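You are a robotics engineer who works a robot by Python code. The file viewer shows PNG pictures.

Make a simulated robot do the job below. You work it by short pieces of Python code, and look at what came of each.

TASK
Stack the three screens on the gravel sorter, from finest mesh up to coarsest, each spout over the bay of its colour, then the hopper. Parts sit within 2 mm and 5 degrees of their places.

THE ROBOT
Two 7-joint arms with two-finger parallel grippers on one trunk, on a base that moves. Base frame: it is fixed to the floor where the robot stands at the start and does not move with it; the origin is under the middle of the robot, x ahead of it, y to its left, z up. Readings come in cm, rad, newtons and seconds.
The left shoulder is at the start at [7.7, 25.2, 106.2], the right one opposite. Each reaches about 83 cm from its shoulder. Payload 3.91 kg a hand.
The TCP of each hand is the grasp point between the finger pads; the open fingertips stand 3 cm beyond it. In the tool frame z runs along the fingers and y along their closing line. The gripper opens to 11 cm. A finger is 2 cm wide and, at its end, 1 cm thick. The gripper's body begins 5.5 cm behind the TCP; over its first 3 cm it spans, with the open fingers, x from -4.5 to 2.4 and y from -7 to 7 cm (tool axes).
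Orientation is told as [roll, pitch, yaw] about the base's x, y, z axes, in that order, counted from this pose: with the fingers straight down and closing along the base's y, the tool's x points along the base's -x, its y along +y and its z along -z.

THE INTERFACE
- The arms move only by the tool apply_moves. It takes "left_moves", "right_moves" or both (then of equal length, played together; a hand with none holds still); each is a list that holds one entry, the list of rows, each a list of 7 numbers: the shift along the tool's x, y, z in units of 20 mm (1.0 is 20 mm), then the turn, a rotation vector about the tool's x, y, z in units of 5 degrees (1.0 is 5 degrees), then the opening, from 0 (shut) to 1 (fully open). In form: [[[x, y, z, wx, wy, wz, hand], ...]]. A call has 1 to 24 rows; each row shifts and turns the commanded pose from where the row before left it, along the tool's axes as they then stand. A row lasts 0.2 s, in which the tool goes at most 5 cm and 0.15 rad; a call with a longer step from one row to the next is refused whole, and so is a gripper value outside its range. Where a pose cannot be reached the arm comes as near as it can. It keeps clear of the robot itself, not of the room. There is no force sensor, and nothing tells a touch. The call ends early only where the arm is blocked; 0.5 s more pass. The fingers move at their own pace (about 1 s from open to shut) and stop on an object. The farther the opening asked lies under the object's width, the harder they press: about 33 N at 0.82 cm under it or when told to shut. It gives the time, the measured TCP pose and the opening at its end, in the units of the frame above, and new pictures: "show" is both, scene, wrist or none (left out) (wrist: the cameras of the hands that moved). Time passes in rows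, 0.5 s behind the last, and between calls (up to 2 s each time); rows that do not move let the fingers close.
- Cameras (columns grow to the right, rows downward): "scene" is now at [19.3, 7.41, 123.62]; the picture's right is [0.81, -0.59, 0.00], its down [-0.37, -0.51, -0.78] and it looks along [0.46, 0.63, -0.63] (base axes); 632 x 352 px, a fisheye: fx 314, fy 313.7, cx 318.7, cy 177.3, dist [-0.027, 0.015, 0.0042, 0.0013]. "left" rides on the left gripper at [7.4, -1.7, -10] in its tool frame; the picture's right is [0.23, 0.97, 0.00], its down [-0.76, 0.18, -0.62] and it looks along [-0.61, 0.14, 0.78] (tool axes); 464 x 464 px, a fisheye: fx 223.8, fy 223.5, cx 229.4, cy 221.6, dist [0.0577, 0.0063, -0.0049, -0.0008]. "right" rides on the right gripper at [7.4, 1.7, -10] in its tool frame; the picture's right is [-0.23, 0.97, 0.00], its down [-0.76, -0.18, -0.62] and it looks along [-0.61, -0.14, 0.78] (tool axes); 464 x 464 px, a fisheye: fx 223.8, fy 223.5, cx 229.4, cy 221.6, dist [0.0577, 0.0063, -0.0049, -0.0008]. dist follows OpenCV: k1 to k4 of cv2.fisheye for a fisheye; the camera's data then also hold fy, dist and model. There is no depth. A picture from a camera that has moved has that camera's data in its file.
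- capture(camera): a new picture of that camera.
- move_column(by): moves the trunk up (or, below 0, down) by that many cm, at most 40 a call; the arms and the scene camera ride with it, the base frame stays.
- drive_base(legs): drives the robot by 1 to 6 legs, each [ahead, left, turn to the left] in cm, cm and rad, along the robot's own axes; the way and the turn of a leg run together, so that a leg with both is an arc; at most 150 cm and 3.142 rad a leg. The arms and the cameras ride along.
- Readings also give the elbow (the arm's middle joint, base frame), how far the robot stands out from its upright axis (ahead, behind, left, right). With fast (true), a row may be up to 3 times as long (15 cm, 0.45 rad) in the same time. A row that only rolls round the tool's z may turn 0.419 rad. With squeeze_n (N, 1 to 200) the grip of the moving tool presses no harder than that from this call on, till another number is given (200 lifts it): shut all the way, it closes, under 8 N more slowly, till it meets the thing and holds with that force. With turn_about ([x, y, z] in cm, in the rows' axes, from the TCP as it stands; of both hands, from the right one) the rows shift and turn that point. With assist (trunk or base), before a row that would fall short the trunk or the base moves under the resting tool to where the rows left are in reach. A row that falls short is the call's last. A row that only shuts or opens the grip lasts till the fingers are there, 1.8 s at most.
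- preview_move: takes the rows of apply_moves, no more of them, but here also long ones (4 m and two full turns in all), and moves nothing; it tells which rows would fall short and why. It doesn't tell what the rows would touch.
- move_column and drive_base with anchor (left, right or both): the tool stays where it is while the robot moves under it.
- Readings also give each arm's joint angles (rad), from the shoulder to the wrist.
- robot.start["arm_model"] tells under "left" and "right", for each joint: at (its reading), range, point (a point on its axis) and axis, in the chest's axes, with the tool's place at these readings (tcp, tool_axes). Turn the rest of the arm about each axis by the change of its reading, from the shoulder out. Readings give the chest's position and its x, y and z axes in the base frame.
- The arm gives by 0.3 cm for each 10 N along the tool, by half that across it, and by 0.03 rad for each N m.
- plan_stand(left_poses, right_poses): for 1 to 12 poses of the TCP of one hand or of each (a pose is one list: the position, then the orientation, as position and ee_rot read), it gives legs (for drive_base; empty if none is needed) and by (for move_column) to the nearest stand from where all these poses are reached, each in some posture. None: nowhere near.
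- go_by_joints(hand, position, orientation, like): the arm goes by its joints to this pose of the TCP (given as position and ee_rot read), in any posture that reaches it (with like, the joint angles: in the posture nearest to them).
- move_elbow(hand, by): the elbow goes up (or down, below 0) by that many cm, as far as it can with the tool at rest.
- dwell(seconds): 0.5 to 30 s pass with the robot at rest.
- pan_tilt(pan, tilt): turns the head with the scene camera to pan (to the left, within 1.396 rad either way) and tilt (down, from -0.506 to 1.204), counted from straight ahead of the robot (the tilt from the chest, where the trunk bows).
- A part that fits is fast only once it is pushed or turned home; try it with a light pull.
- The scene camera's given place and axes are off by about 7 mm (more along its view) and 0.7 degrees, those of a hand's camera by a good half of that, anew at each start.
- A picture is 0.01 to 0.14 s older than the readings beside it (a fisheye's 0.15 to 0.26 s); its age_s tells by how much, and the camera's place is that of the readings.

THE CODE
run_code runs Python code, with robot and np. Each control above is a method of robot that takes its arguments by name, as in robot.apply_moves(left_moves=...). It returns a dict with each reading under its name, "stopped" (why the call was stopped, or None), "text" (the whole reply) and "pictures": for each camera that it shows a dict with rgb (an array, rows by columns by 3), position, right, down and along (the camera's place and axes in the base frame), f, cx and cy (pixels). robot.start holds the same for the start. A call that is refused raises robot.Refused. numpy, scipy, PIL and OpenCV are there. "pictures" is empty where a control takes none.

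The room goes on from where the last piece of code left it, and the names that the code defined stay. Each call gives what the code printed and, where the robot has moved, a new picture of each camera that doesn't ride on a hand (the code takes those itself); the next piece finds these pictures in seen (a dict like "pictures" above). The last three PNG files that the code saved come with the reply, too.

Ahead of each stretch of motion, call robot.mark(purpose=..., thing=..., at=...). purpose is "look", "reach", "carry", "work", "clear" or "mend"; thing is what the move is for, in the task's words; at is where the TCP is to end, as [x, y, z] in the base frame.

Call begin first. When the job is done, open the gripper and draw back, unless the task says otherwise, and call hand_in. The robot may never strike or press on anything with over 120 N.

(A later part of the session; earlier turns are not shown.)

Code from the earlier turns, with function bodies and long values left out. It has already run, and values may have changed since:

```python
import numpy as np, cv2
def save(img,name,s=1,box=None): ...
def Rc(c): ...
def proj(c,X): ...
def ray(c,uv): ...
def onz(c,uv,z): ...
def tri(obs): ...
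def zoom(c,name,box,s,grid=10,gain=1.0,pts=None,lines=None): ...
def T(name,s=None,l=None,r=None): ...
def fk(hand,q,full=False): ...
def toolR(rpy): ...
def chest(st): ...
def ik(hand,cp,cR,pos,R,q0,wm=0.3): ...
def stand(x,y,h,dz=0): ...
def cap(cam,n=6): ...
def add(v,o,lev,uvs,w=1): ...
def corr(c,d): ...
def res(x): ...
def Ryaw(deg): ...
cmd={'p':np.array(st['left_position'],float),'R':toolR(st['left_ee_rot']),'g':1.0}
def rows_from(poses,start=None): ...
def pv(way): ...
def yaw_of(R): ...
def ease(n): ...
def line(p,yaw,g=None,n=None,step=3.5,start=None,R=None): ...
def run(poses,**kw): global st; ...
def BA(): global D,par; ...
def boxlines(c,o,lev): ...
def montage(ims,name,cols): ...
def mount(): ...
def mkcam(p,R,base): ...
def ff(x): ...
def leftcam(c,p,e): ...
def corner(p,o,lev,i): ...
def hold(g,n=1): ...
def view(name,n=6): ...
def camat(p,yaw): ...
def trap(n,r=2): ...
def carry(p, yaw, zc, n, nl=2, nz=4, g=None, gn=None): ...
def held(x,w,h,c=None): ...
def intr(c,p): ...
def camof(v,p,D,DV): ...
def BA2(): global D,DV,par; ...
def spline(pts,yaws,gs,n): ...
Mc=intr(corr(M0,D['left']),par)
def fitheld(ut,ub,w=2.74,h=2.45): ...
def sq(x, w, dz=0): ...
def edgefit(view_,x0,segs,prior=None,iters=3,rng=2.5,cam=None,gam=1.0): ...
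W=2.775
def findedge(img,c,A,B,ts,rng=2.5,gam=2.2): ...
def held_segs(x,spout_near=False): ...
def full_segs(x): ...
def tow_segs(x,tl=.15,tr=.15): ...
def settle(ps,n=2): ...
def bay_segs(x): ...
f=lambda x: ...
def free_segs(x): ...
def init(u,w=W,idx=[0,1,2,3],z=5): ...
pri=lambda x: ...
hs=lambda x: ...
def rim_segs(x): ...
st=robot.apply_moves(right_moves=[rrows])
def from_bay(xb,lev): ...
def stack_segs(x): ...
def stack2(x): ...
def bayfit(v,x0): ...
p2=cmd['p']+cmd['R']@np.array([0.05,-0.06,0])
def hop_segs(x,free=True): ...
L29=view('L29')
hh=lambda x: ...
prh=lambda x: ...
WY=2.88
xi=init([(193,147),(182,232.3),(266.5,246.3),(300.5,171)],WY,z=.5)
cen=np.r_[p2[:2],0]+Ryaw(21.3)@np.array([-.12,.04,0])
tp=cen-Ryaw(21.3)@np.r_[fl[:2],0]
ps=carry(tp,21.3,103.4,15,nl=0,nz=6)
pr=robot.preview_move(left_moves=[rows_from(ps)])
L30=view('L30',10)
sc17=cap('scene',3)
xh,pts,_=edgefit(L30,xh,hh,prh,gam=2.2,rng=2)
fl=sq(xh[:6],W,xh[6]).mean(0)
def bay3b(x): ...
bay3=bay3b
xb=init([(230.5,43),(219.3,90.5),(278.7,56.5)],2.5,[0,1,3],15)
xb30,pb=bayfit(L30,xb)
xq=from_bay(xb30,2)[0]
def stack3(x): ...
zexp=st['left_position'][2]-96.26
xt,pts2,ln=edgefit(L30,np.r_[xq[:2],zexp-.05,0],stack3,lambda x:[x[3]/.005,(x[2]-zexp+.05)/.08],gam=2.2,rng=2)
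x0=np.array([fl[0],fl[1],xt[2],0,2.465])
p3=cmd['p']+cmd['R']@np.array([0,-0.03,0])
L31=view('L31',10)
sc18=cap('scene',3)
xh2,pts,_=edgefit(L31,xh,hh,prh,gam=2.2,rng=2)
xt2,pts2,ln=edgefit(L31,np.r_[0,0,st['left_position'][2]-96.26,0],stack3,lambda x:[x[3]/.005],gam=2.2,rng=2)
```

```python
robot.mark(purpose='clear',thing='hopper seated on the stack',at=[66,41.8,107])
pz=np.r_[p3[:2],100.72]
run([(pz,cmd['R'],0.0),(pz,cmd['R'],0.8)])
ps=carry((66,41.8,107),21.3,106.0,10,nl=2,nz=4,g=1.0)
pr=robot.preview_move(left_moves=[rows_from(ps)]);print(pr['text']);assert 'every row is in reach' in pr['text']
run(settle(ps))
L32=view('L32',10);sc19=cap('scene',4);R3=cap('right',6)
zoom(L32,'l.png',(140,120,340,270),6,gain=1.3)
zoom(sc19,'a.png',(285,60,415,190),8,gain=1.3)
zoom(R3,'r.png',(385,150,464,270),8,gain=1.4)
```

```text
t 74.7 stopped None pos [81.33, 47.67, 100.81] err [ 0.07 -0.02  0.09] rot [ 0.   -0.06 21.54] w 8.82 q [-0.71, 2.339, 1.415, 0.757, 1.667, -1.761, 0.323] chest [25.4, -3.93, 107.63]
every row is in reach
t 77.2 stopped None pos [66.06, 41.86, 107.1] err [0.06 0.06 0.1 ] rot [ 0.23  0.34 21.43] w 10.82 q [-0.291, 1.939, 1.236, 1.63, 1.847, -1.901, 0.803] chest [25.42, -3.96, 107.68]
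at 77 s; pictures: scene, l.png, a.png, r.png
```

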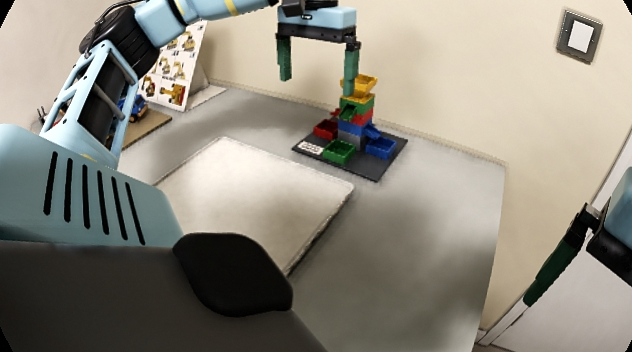

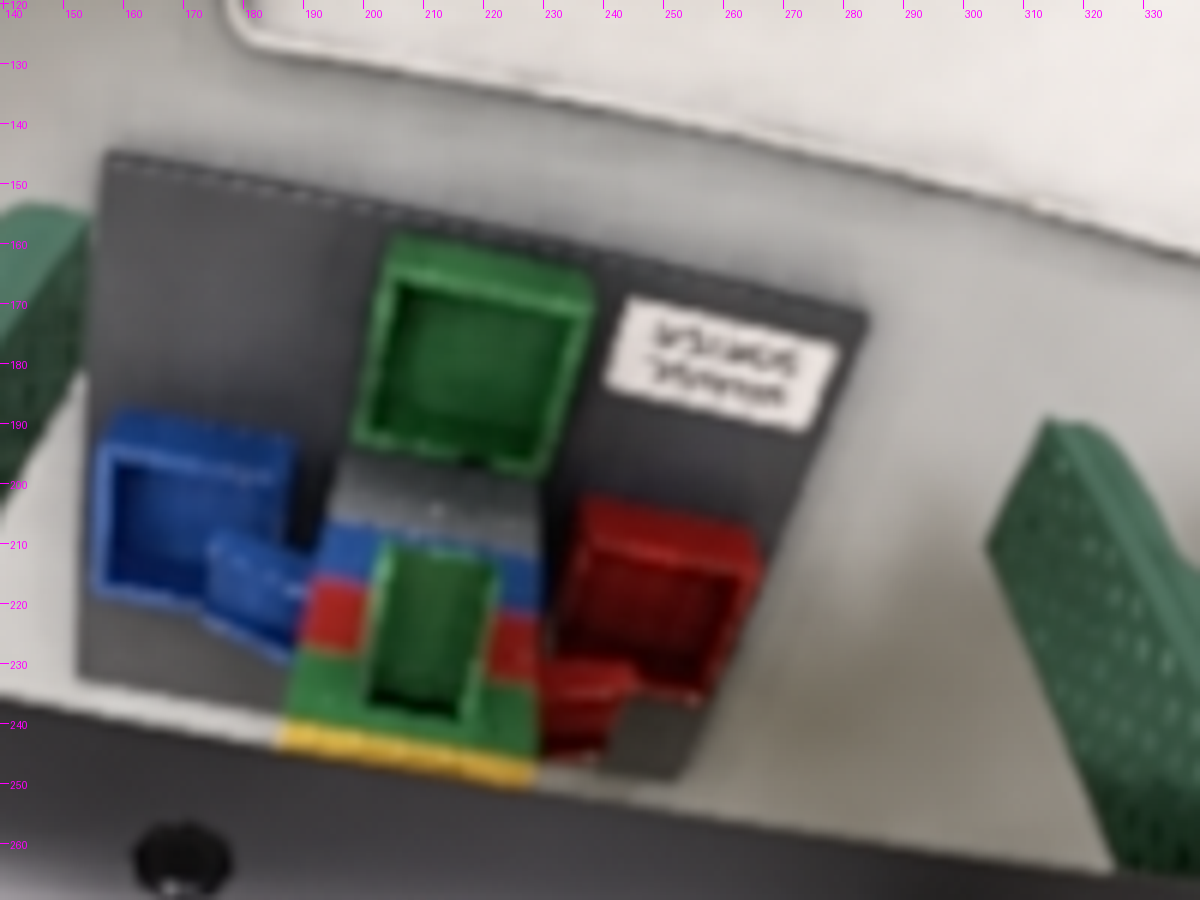

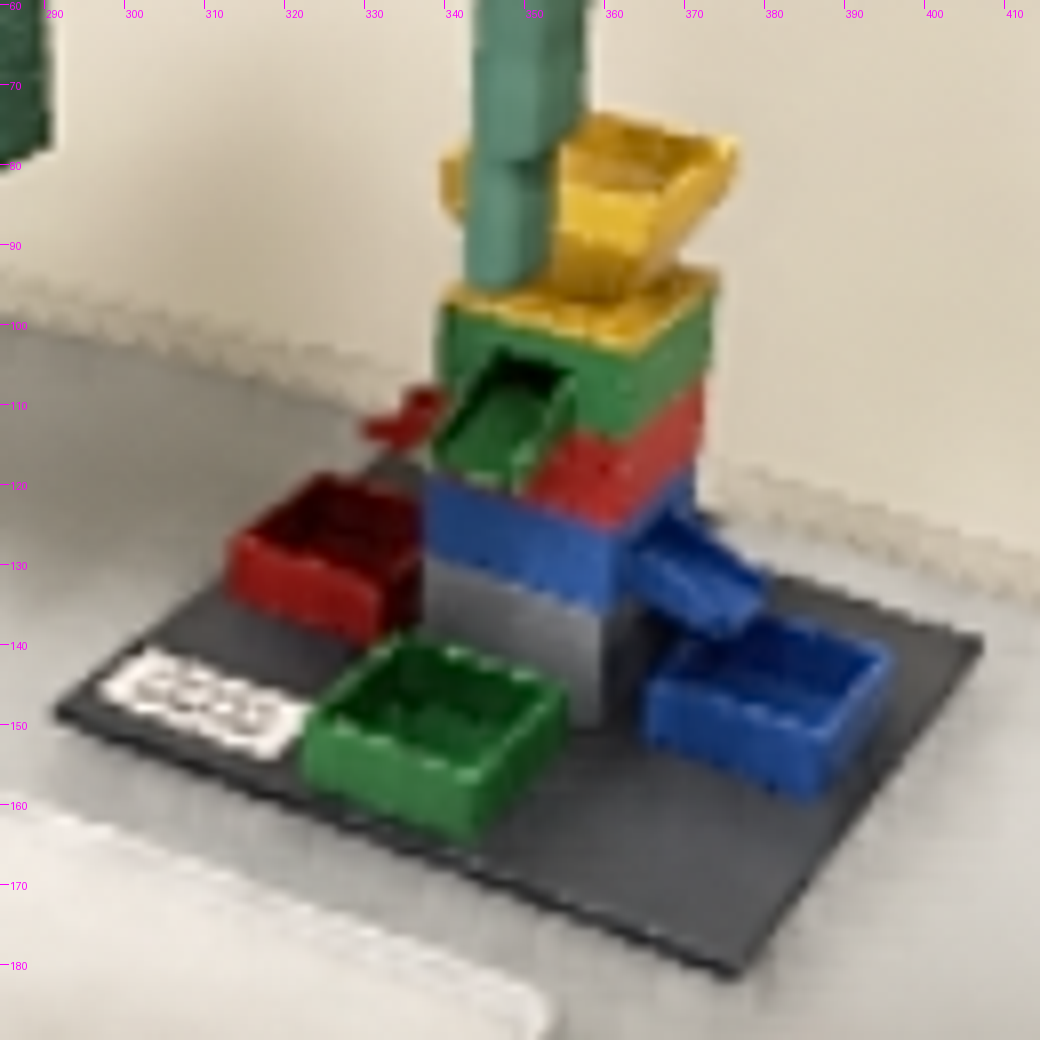

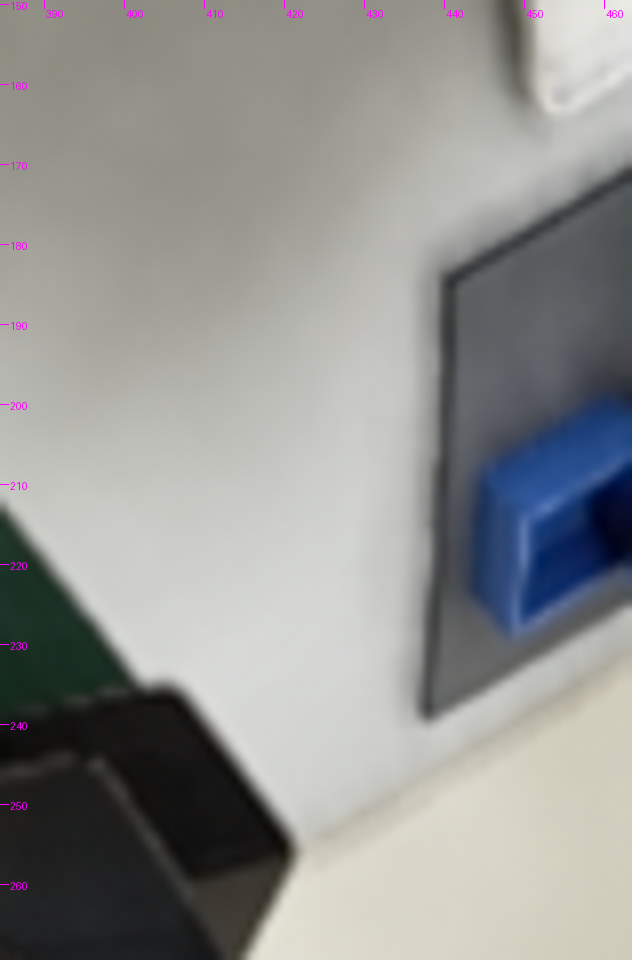

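Request:
hand_in()

```text
Handed in.
```

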